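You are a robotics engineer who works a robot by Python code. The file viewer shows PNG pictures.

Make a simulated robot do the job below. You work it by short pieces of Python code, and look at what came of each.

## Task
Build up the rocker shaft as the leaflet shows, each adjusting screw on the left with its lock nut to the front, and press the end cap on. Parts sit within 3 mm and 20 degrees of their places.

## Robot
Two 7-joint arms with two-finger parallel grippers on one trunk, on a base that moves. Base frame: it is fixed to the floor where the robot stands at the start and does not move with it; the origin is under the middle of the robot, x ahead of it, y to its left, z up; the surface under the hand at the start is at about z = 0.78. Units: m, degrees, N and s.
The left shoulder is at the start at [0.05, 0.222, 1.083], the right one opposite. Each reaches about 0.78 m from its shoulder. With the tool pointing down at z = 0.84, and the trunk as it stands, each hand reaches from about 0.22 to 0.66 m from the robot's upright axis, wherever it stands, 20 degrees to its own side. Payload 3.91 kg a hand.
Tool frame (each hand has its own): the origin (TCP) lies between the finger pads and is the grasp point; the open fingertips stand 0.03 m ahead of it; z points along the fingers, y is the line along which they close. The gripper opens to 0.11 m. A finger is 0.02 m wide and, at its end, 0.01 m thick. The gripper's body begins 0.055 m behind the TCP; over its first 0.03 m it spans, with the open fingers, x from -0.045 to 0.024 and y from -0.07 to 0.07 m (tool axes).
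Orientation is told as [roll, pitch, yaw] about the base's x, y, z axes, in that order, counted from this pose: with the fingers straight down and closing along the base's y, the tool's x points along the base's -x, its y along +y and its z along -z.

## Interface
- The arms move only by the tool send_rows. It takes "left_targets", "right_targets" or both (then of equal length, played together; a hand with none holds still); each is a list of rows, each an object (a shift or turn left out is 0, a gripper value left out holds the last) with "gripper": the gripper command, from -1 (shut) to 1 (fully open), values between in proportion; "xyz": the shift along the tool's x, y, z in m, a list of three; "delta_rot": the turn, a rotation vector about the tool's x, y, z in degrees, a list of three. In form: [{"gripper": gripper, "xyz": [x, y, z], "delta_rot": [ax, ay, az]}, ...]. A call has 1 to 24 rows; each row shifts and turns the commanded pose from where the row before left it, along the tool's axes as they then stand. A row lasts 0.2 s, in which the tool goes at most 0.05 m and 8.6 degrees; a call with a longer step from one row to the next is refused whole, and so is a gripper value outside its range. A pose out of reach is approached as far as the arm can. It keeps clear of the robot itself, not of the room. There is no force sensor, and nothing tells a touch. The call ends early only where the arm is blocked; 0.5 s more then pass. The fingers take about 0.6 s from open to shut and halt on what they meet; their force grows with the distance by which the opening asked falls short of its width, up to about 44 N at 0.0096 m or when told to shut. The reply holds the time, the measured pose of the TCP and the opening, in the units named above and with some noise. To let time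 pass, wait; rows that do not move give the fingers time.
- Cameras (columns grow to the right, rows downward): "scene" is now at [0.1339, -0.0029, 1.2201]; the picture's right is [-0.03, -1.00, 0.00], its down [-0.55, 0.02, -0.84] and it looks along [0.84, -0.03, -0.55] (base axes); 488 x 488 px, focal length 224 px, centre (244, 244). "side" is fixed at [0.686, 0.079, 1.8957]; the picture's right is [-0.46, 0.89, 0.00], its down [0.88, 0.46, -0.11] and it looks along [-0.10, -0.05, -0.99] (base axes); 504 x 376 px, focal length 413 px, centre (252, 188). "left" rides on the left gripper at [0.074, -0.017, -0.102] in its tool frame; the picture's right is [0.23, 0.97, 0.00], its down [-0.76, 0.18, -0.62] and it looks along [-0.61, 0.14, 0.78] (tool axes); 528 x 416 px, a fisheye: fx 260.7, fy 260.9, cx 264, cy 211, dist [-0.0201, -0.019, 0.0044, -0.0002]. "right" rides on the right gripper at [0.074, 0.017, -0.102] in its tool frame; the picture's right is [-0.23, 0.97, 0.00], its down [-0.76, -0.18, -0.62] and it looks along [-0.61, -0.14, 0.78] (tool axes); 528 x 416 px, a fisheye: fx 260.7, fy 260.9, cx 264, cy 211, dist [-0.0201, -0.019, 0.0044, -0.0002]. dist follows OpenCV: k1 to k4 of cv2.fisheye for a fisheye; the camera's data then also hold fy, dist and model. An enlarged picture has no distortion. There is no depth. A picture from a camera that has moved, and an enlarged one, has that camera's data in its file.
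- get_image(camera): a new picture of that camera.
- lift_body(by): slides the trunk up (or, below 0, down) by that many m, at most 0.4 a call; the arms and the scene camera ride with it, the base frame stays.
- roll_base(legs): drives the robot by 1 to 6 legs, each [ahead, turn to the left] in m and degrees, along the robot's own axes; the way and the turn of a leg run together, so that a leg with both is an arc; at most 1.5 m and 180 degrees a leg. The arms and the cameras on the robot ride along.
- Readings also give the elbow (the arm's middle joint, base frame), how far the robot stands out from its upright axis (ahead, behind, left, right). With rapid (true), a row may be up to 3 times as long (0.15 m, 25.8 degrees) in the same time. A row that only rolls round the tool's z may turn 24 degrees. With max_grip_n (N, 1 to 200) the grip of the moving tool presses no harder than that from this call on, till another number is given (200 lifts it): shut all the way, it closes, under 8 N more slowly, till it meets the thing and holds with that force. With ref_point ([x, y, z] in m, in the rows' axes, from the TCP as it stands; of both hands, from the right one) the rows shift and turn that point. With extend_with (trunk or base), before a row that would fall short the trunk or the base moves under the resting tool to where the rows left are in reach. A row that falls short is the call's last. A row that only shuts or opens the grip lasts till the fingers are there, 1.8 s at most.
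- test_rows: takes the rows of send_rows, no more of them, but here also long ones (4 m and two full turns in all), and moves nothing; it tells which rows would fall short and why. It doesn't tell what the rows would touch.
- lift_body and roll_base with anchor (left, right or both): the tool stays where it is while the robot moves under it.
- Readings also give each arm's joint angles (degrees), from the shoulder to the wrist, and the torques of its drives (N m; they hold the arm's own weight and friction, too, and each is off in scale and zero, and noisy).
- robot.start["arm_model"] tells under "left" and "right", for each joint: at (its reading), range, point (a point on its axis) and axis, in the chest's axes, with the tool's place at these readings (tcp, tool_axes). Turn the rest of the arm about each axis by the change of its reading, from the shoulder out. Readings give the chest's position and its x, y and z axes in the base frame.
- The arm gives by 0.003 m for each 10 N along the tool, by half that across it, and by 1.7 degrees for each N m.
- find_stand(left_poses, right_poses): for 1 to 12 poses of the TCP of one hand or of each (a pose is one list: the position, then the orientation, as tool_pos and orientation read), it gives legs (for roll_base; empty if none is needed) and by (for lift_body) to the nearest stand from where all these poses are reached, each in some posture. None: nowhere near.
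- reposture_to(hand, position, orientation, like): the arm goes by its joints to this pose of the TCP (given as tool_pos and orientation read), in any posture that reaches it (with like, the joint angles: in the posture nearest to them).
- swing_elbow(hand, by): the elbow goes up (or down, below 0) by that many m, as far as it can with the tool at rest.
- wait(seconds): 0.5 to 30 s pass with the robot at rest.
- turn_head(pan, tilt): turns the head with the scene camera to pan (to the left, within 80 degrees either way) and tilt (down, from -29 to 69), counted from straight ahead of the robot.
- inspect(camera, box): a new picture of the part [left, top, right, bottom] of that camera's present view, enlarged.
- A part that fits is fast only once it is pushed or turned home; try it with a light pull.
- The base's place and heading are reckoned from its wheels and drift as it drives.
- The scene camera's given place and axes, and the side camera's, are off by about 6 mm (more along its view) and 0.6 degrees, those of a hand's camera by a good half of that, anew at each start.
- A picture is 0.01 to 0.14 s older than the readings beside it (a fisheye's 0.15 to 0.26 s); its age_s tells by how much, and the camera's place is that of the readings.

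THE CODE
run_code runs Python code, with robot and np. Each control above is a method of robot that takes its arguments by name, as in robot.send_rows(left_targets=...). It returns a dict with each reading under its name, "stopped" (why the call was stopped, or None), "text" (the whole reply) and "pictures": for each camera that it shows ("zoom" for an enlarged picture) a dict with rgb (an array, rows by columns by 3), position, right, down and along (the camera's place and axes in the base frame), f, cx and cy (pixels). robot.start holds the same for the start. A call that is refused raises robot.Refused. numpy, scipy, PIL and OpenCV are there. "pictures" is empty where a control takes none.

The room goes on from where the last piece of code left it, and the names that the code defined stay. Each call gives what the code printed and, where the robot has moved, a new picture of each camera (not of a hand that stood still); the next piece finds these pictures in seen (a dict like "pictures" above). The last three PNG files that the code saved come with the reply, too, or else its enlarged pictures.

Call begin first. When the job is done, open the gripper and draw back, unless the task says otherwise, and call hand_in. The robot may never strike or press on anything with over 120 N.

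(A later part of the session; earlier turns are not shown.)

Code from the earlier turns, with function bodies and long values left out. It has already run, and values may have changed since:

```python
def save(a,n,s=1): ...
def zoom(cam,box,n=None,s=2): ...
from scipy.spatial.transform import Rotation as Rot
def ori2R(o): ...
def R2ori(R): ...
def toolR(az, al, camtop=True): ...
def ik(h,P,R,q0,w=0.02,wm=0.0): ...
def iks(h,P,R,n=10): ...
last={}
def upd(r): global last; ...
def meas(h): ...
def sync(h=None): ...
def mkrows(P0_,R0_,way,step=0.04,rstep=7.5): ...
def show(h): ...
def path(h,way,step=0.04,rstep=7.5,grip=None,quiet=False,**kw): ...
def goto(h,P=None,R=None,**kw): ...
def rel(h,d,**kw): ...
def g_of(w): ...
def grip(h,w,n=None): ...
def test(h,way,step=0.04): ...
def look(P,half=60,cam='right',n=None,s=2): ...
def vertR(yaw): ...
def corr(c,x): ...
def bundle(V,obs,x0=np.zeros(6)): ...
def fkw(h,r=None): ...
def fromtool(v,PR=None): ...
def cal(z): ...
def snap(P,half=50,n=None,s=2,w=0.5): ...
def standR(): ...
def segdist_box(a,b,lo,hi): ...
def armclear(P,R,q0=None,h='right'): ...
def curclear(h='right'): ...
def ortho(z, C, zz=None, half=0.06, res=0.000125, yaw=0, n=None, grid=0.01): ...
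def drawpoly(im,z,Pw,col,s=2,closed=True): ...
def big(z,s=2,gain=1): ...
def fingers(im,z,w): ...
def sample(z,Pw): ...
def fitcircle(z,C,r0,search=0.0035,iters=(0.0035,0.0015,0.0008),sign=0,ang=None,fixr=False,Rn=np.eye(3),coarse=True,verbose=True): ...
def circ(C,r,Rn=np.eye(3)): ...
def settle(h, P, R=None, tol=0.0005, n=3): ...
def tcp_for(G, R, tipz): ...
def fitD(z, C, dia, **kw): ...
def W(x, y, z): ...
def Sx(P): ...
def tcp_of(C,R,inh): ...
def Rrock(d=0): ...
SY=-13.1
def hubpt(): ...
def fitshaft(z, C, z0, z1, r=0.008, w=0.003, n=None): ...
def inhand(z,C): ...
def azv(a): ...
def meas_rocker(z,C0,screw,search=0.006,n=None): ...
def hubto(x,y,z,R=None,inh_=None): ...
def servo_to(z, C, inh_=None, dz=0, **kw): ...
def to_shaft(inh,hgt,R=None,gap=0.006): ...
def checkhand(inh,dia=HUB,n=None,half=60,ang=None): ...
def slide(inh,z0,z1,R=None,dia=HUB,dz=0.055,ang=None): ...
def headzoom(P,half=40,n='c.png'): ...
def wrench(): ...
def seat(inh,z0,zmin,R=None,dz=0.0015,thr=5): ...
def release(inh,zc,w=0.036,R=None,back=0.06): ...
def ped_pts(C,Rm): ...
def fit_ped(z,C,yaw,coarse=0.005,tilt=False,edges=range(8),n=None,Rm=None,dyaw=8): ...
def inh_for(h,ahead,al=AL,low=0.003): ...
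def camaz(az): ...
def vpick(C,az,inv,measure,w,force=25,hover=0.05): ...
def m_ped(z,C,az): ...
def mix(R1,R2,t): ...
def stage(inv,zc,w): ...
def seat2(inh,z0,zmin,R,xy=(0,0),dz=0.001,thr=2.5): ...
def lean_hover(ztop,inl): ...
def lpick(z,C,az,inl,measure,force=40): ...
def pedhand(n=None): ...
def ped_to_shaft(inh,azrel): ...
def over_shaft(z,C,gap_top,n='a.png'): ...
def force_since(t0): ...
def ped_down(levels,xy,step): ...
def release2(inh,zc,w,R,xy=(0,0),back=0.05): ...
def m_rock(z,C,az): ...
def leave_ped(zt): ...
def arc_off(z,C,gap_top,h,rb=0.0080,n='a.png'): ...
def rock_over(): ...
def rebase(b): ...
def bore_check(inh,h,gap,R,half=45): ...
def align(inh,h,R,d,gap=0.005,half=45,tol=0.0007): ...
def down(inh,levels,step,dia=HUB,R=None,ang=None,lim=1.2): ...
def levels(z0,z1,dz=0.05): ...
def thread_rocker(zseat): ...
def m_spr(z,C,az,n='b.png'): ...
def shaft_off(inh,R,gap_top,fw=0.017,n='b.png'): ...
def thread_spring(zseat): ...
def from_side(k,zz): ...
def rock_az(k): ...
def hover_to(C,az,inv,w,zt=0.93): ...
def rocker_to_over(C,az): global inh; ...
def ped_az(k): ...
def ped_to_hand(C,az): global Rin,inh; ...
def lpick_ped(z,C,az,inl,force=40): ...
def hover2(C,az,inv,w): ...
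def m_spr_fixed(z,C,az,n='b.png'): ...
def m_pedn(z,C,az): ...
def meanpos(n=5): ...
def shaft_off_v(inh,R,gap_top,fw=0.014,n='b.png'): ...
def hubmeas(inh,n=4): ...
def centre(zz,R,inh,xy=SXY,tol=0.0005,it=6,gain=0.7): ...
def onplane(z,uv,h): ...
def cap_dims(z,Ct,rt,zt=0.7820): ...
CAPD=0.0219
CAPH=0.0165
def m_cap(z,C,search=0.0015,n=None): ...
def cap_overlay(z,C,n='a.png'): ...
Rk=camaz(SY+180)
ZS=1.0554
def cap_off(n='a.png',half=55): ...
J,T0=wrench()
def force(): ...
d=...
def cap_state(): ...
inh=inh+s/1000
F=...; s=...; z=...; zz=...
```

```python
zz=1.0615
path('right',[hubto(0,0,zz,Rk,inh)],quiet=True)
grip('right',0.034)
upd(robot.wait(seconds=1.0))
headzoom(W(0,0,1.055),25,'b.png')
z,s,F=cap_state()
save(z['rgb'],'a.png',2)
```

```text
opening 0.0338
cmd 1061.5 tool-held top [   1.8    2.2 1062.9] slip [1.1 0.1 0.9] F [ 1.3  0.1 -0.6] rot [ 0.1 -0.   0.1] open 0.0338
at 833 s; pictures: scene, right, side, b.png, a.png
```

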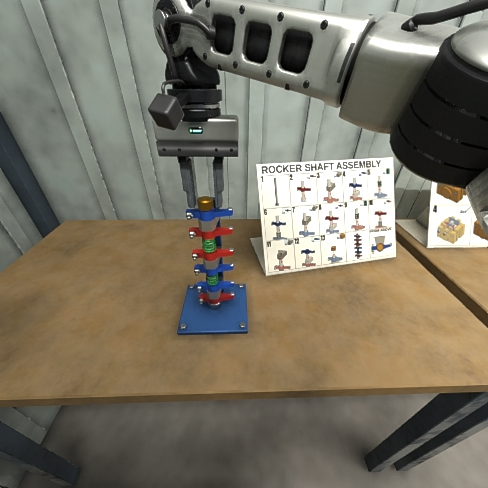

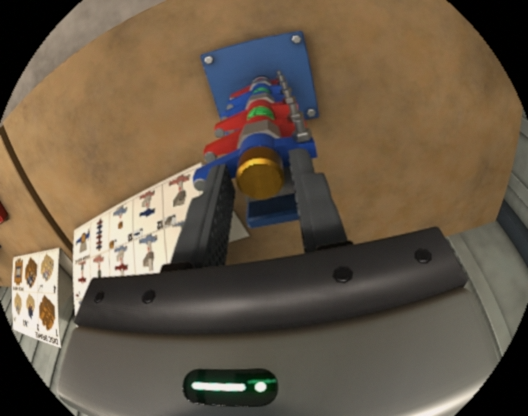

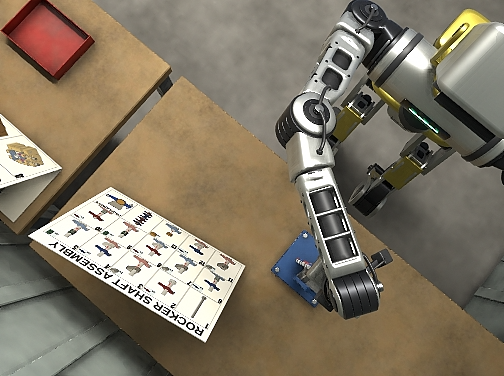

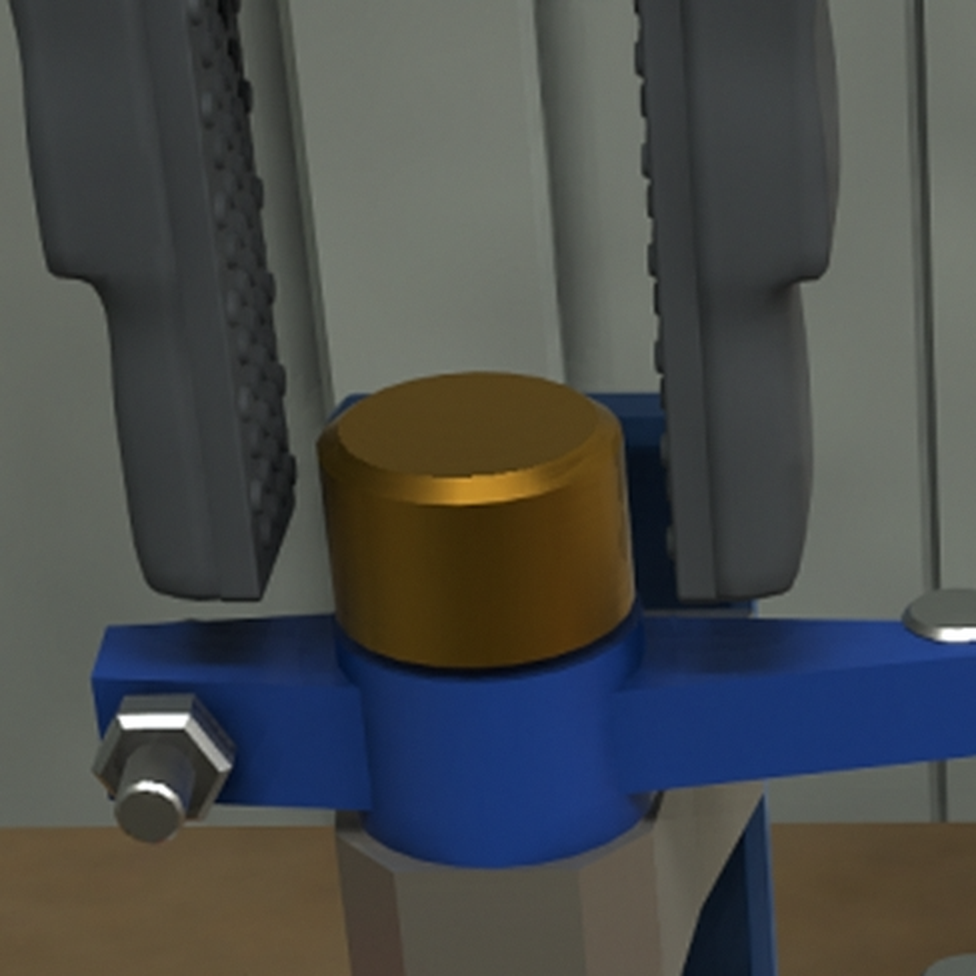

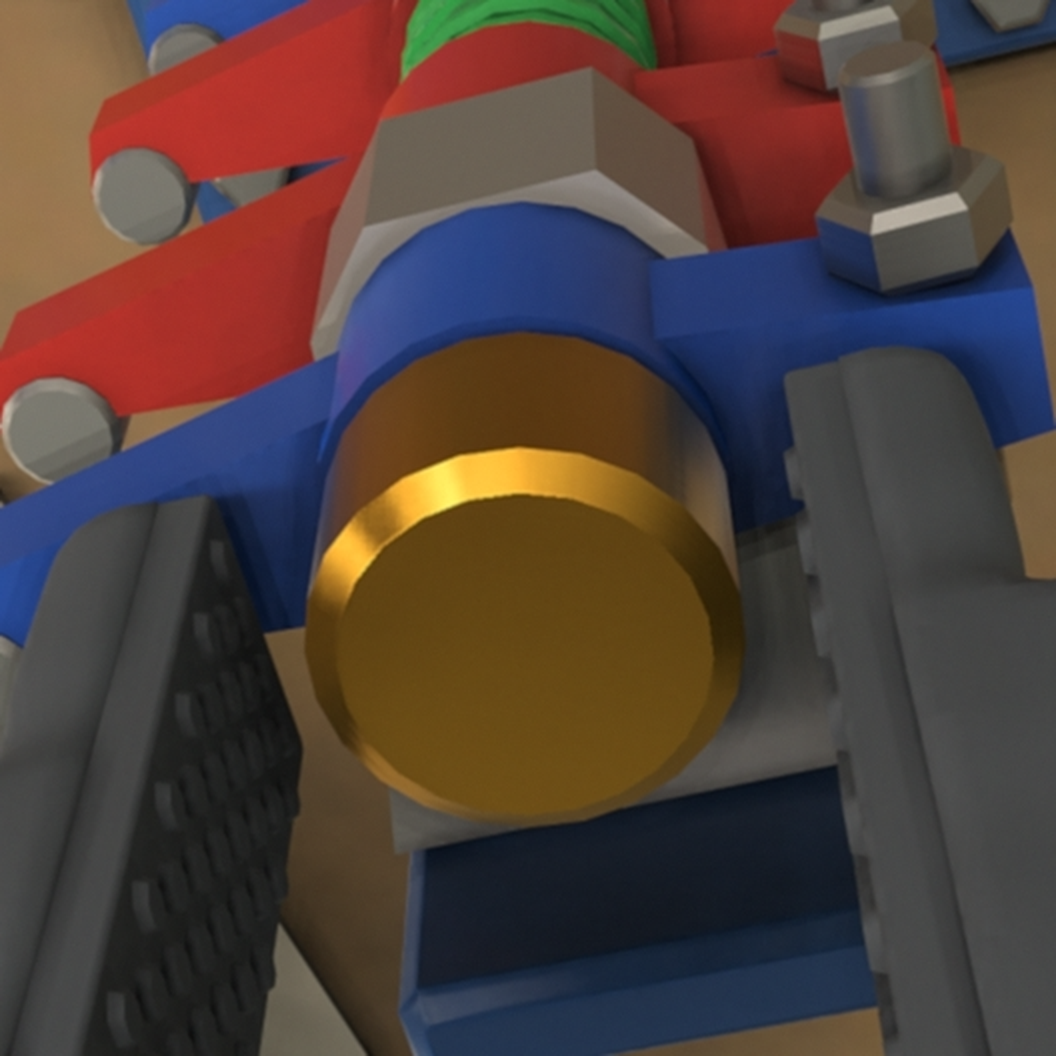

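```python
grip('right',0.0,6)
z,s,F=cap_state()
for k in range(4):
    zz+=0.002
    path('right',[hubto(0,0,zz,Rk,inh)],quiet=True)
    P,R=meas('right');z=snap(W(0.001,0.001,1.055),55)
    Cm=fitD(z,W(0.0007,0.0015,1.0622),CAPD,search=0.0025,verbose=False)
    print('cmd %.1f'%(zz*1000),'cap top',np.round(Sx(Cm)*1000,1),'in hand',np.round(inhand(z,Cm)*1000,1),'F',np.round(standR().T@force()[:3],1),last['right_opening'])
headzoom(W(0,0,1.055),25,'b.png')
save(z['rgb'],'a.png',2)
```

```text
opening 0.0258
cmd 1061.5 tool-held top [   1.8    2.2 1062.9] slip [1.1 0.  0.8] F [ 0.8  1.1 -0.6] rot [ 0.1 -0.   0.1] open 0.0258
cmd 1063.5 cap top [   0.7    2.2 1062. ] in hand [ 1.1  0.6 14.9] F [ 4.4  1.5 -3.9] 0.0258
cmd 1065.5 cap top [   0.7    2.2 1061.9] in hand [ 0.5  0.6 16.6] F [ 2.6 -0.6 -6.7] 0.0255
cmd 1067.5 cap top [   0.4    1.5 1061.7] in hand [ 0.7  0.6 19.2] F [ 0.7 -2.  -5.4] 0.026
cmd 1069.5 cap top [   1.3    1.3 1061.8] in hand [ 1.   0.6 21. ] F [ 1.6 -0.6 -5.2] 0.0255
at 839 s; pictures: scene, right, side, b.png, a.png
```

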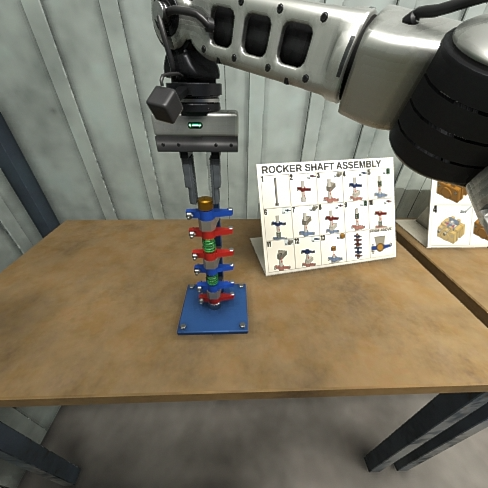

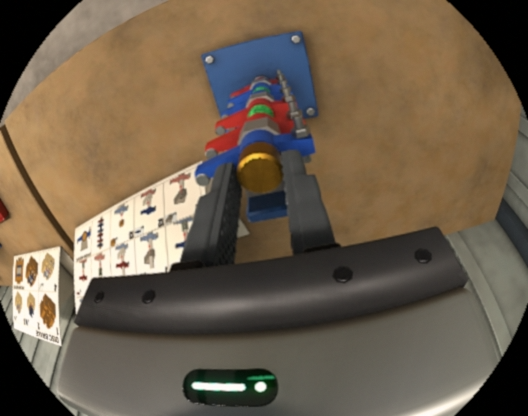

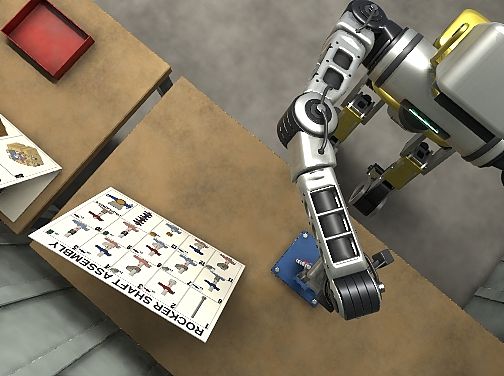

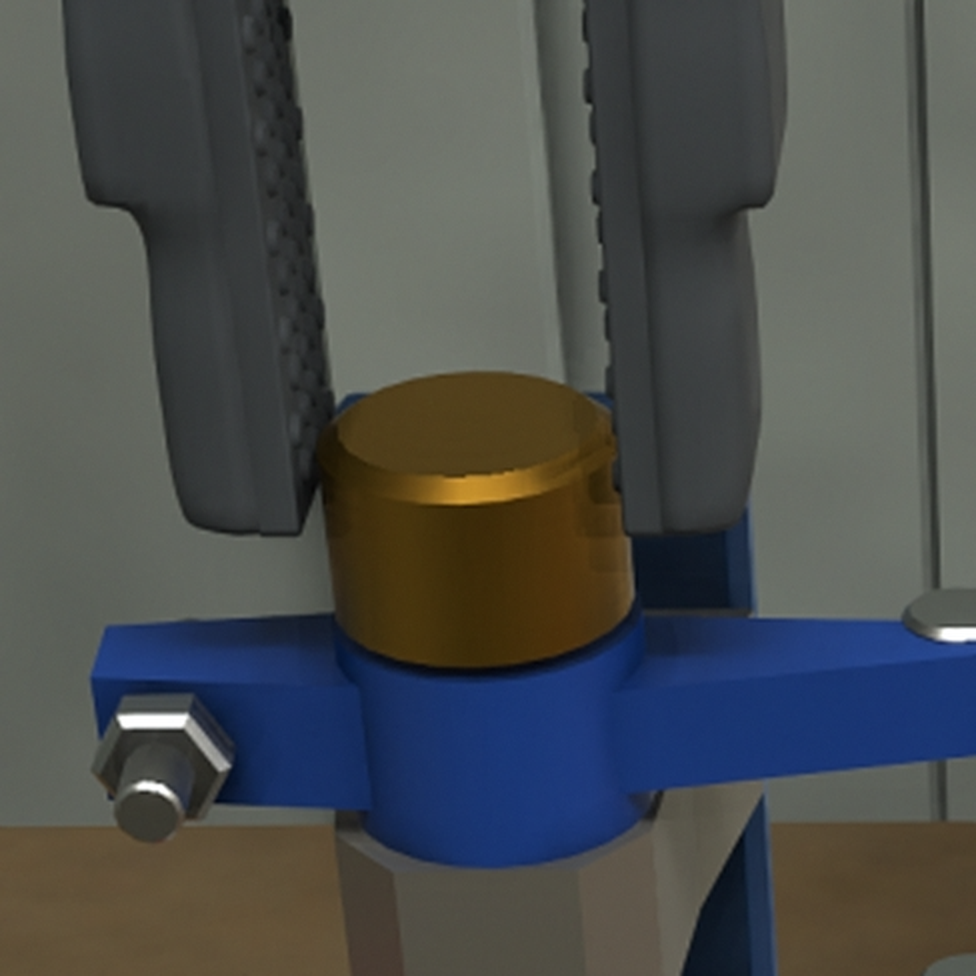

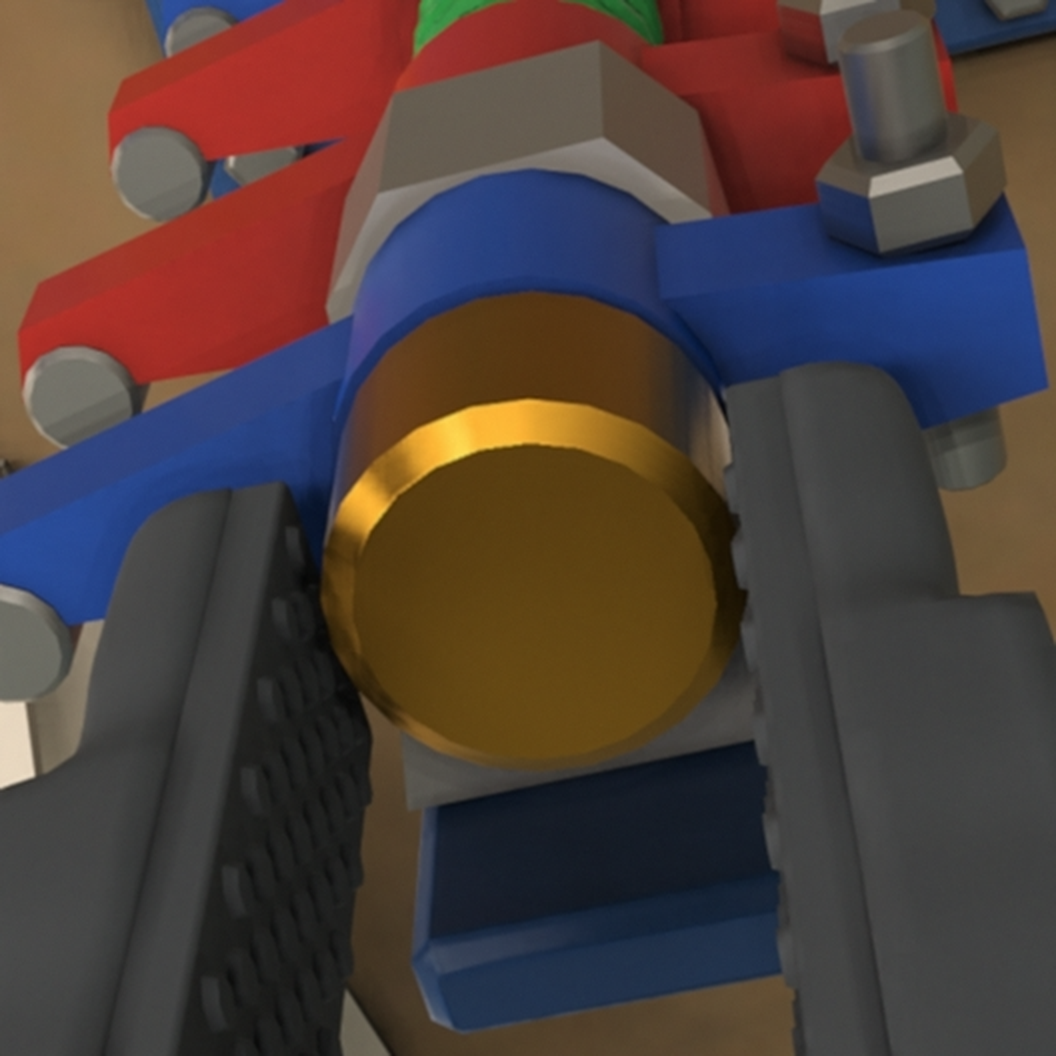

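```python
grip('right',0.06,40)
path('right',[hubto(0,0,1.10,Rk,inh),hubto(0,0,1.125,Rk,inh)],step=0.015)
path('right',[hubto(-0.05,-0.12,1.125,camaz(SY+160),inh),hubto(-0.12,-0.28,1.10,camaz(SY+120),inh)],step=0.035)
grip('right',0.11)
upd(robot.wait(seconds=2.0))
headzoom(W(0,0,0.99),45,'a.png')
headzoom(W(0,0,0.86),45,'b.png')
zoom('scene',[255,150,400,280],'c.png')
```

```text
opening 0.0596
right P [0.6969 0.2577 1.1395] err mm [2.3 0.5 0.4] rot [ 0.1 -0.   0. ] open 0.0596 q [120.6, -14.4, -91.3, 31.2, -66.1, 110.1, -131.0] chest z 1.078
right P [0.5165 0.013  1.1137] err mm [ 2.6  0.9 -0.4] rot [-0.  -0.2 -0.1] open 0.0596 q [133.0, 50.5, -99.3, 105.7, -57.1, 105.4, -63.0] chest z 1.0776
opening 0.1101
at 846 s; pictures: scene, right, side, a.png, b.png, c.png
```

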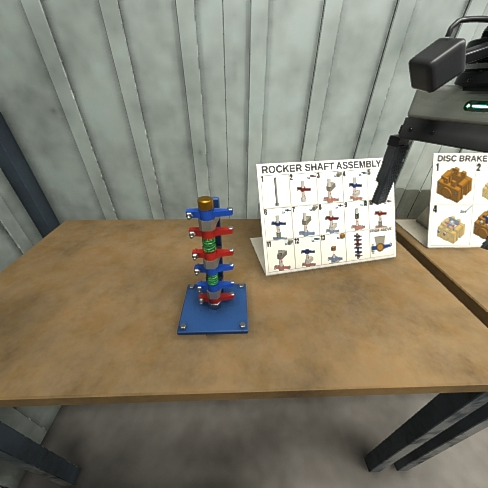

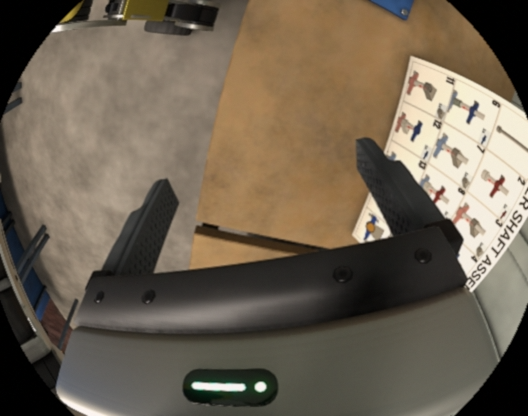

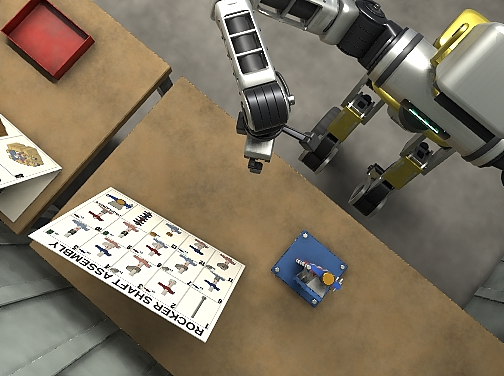

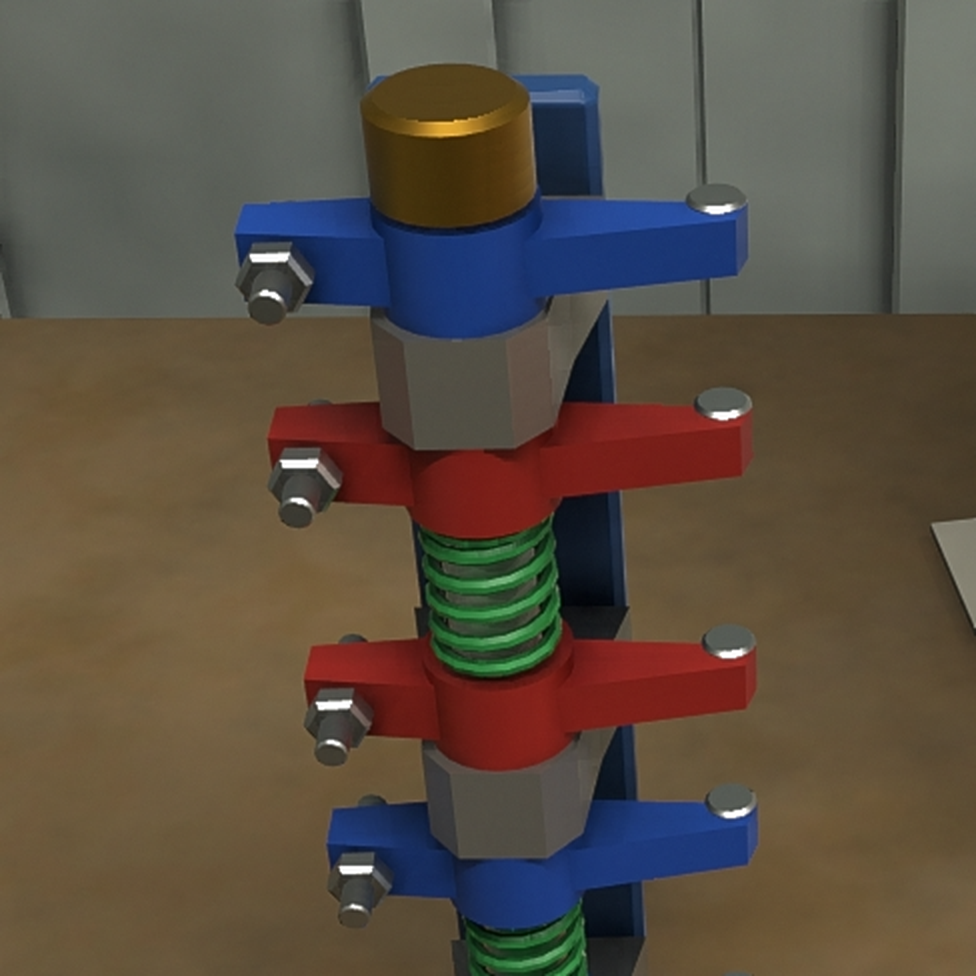

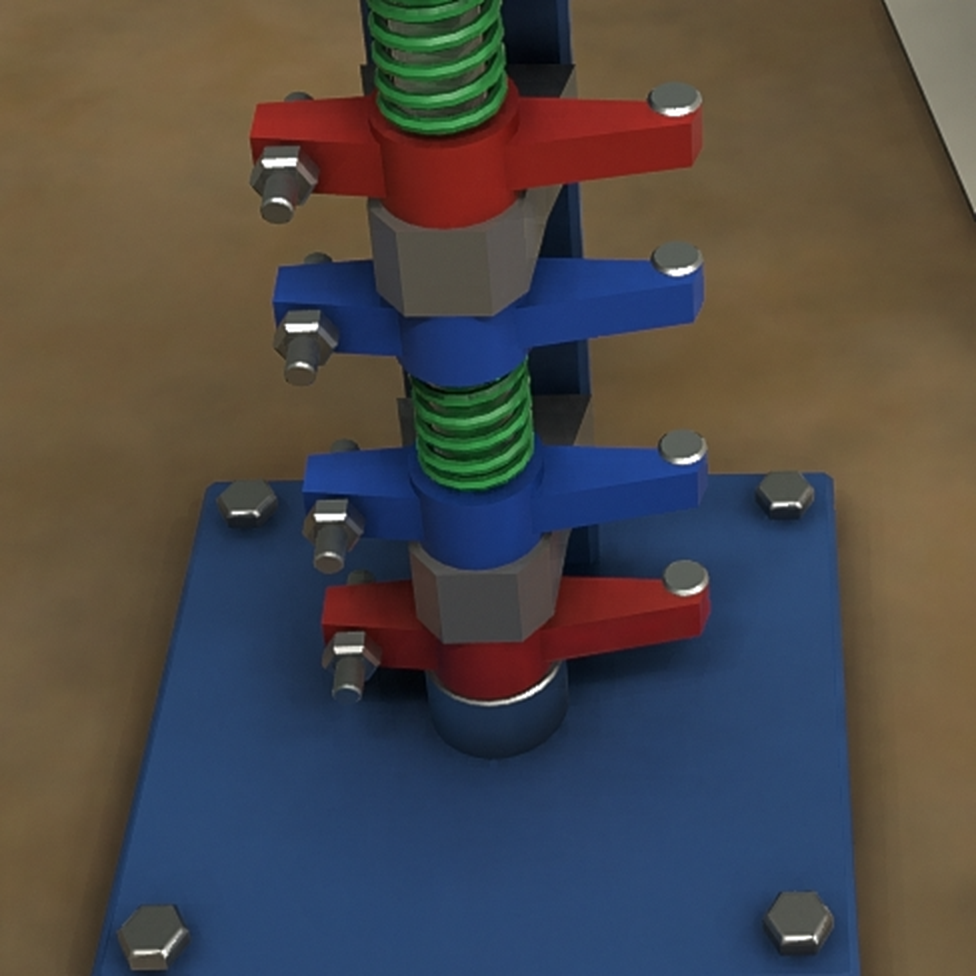

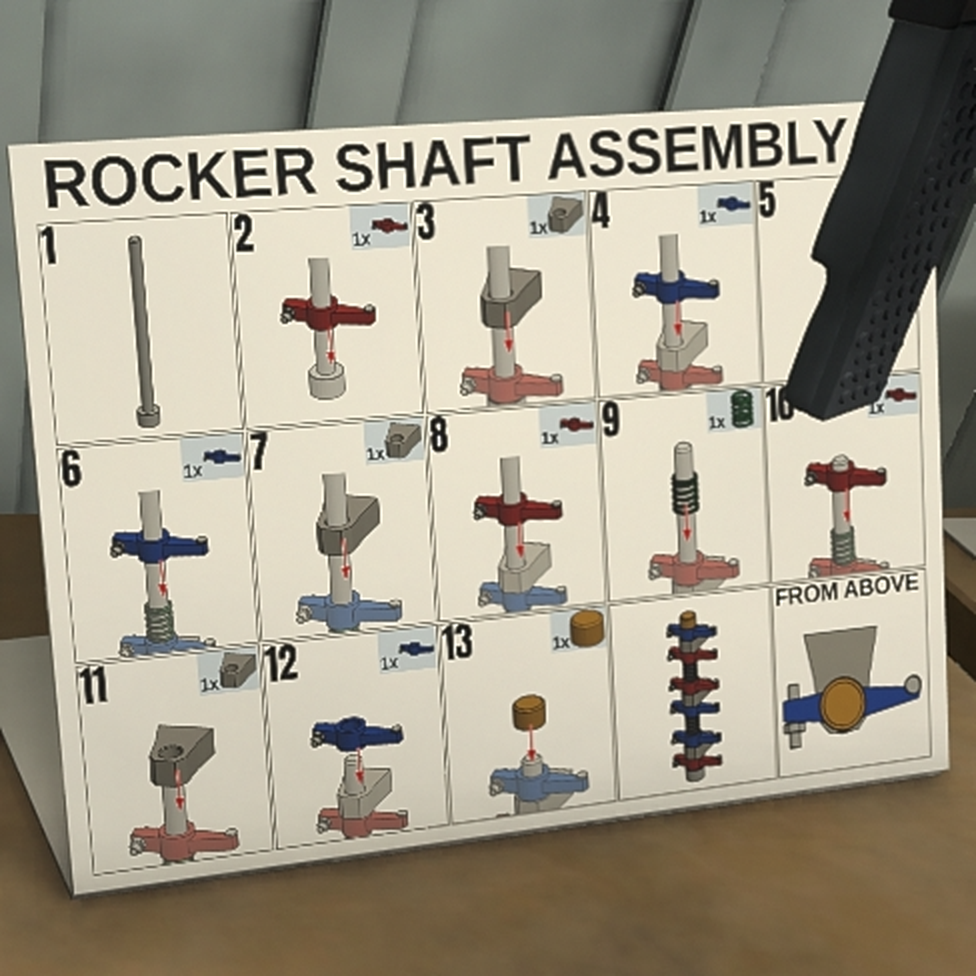

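Request:
hand_in()

```text
Handed in.
```

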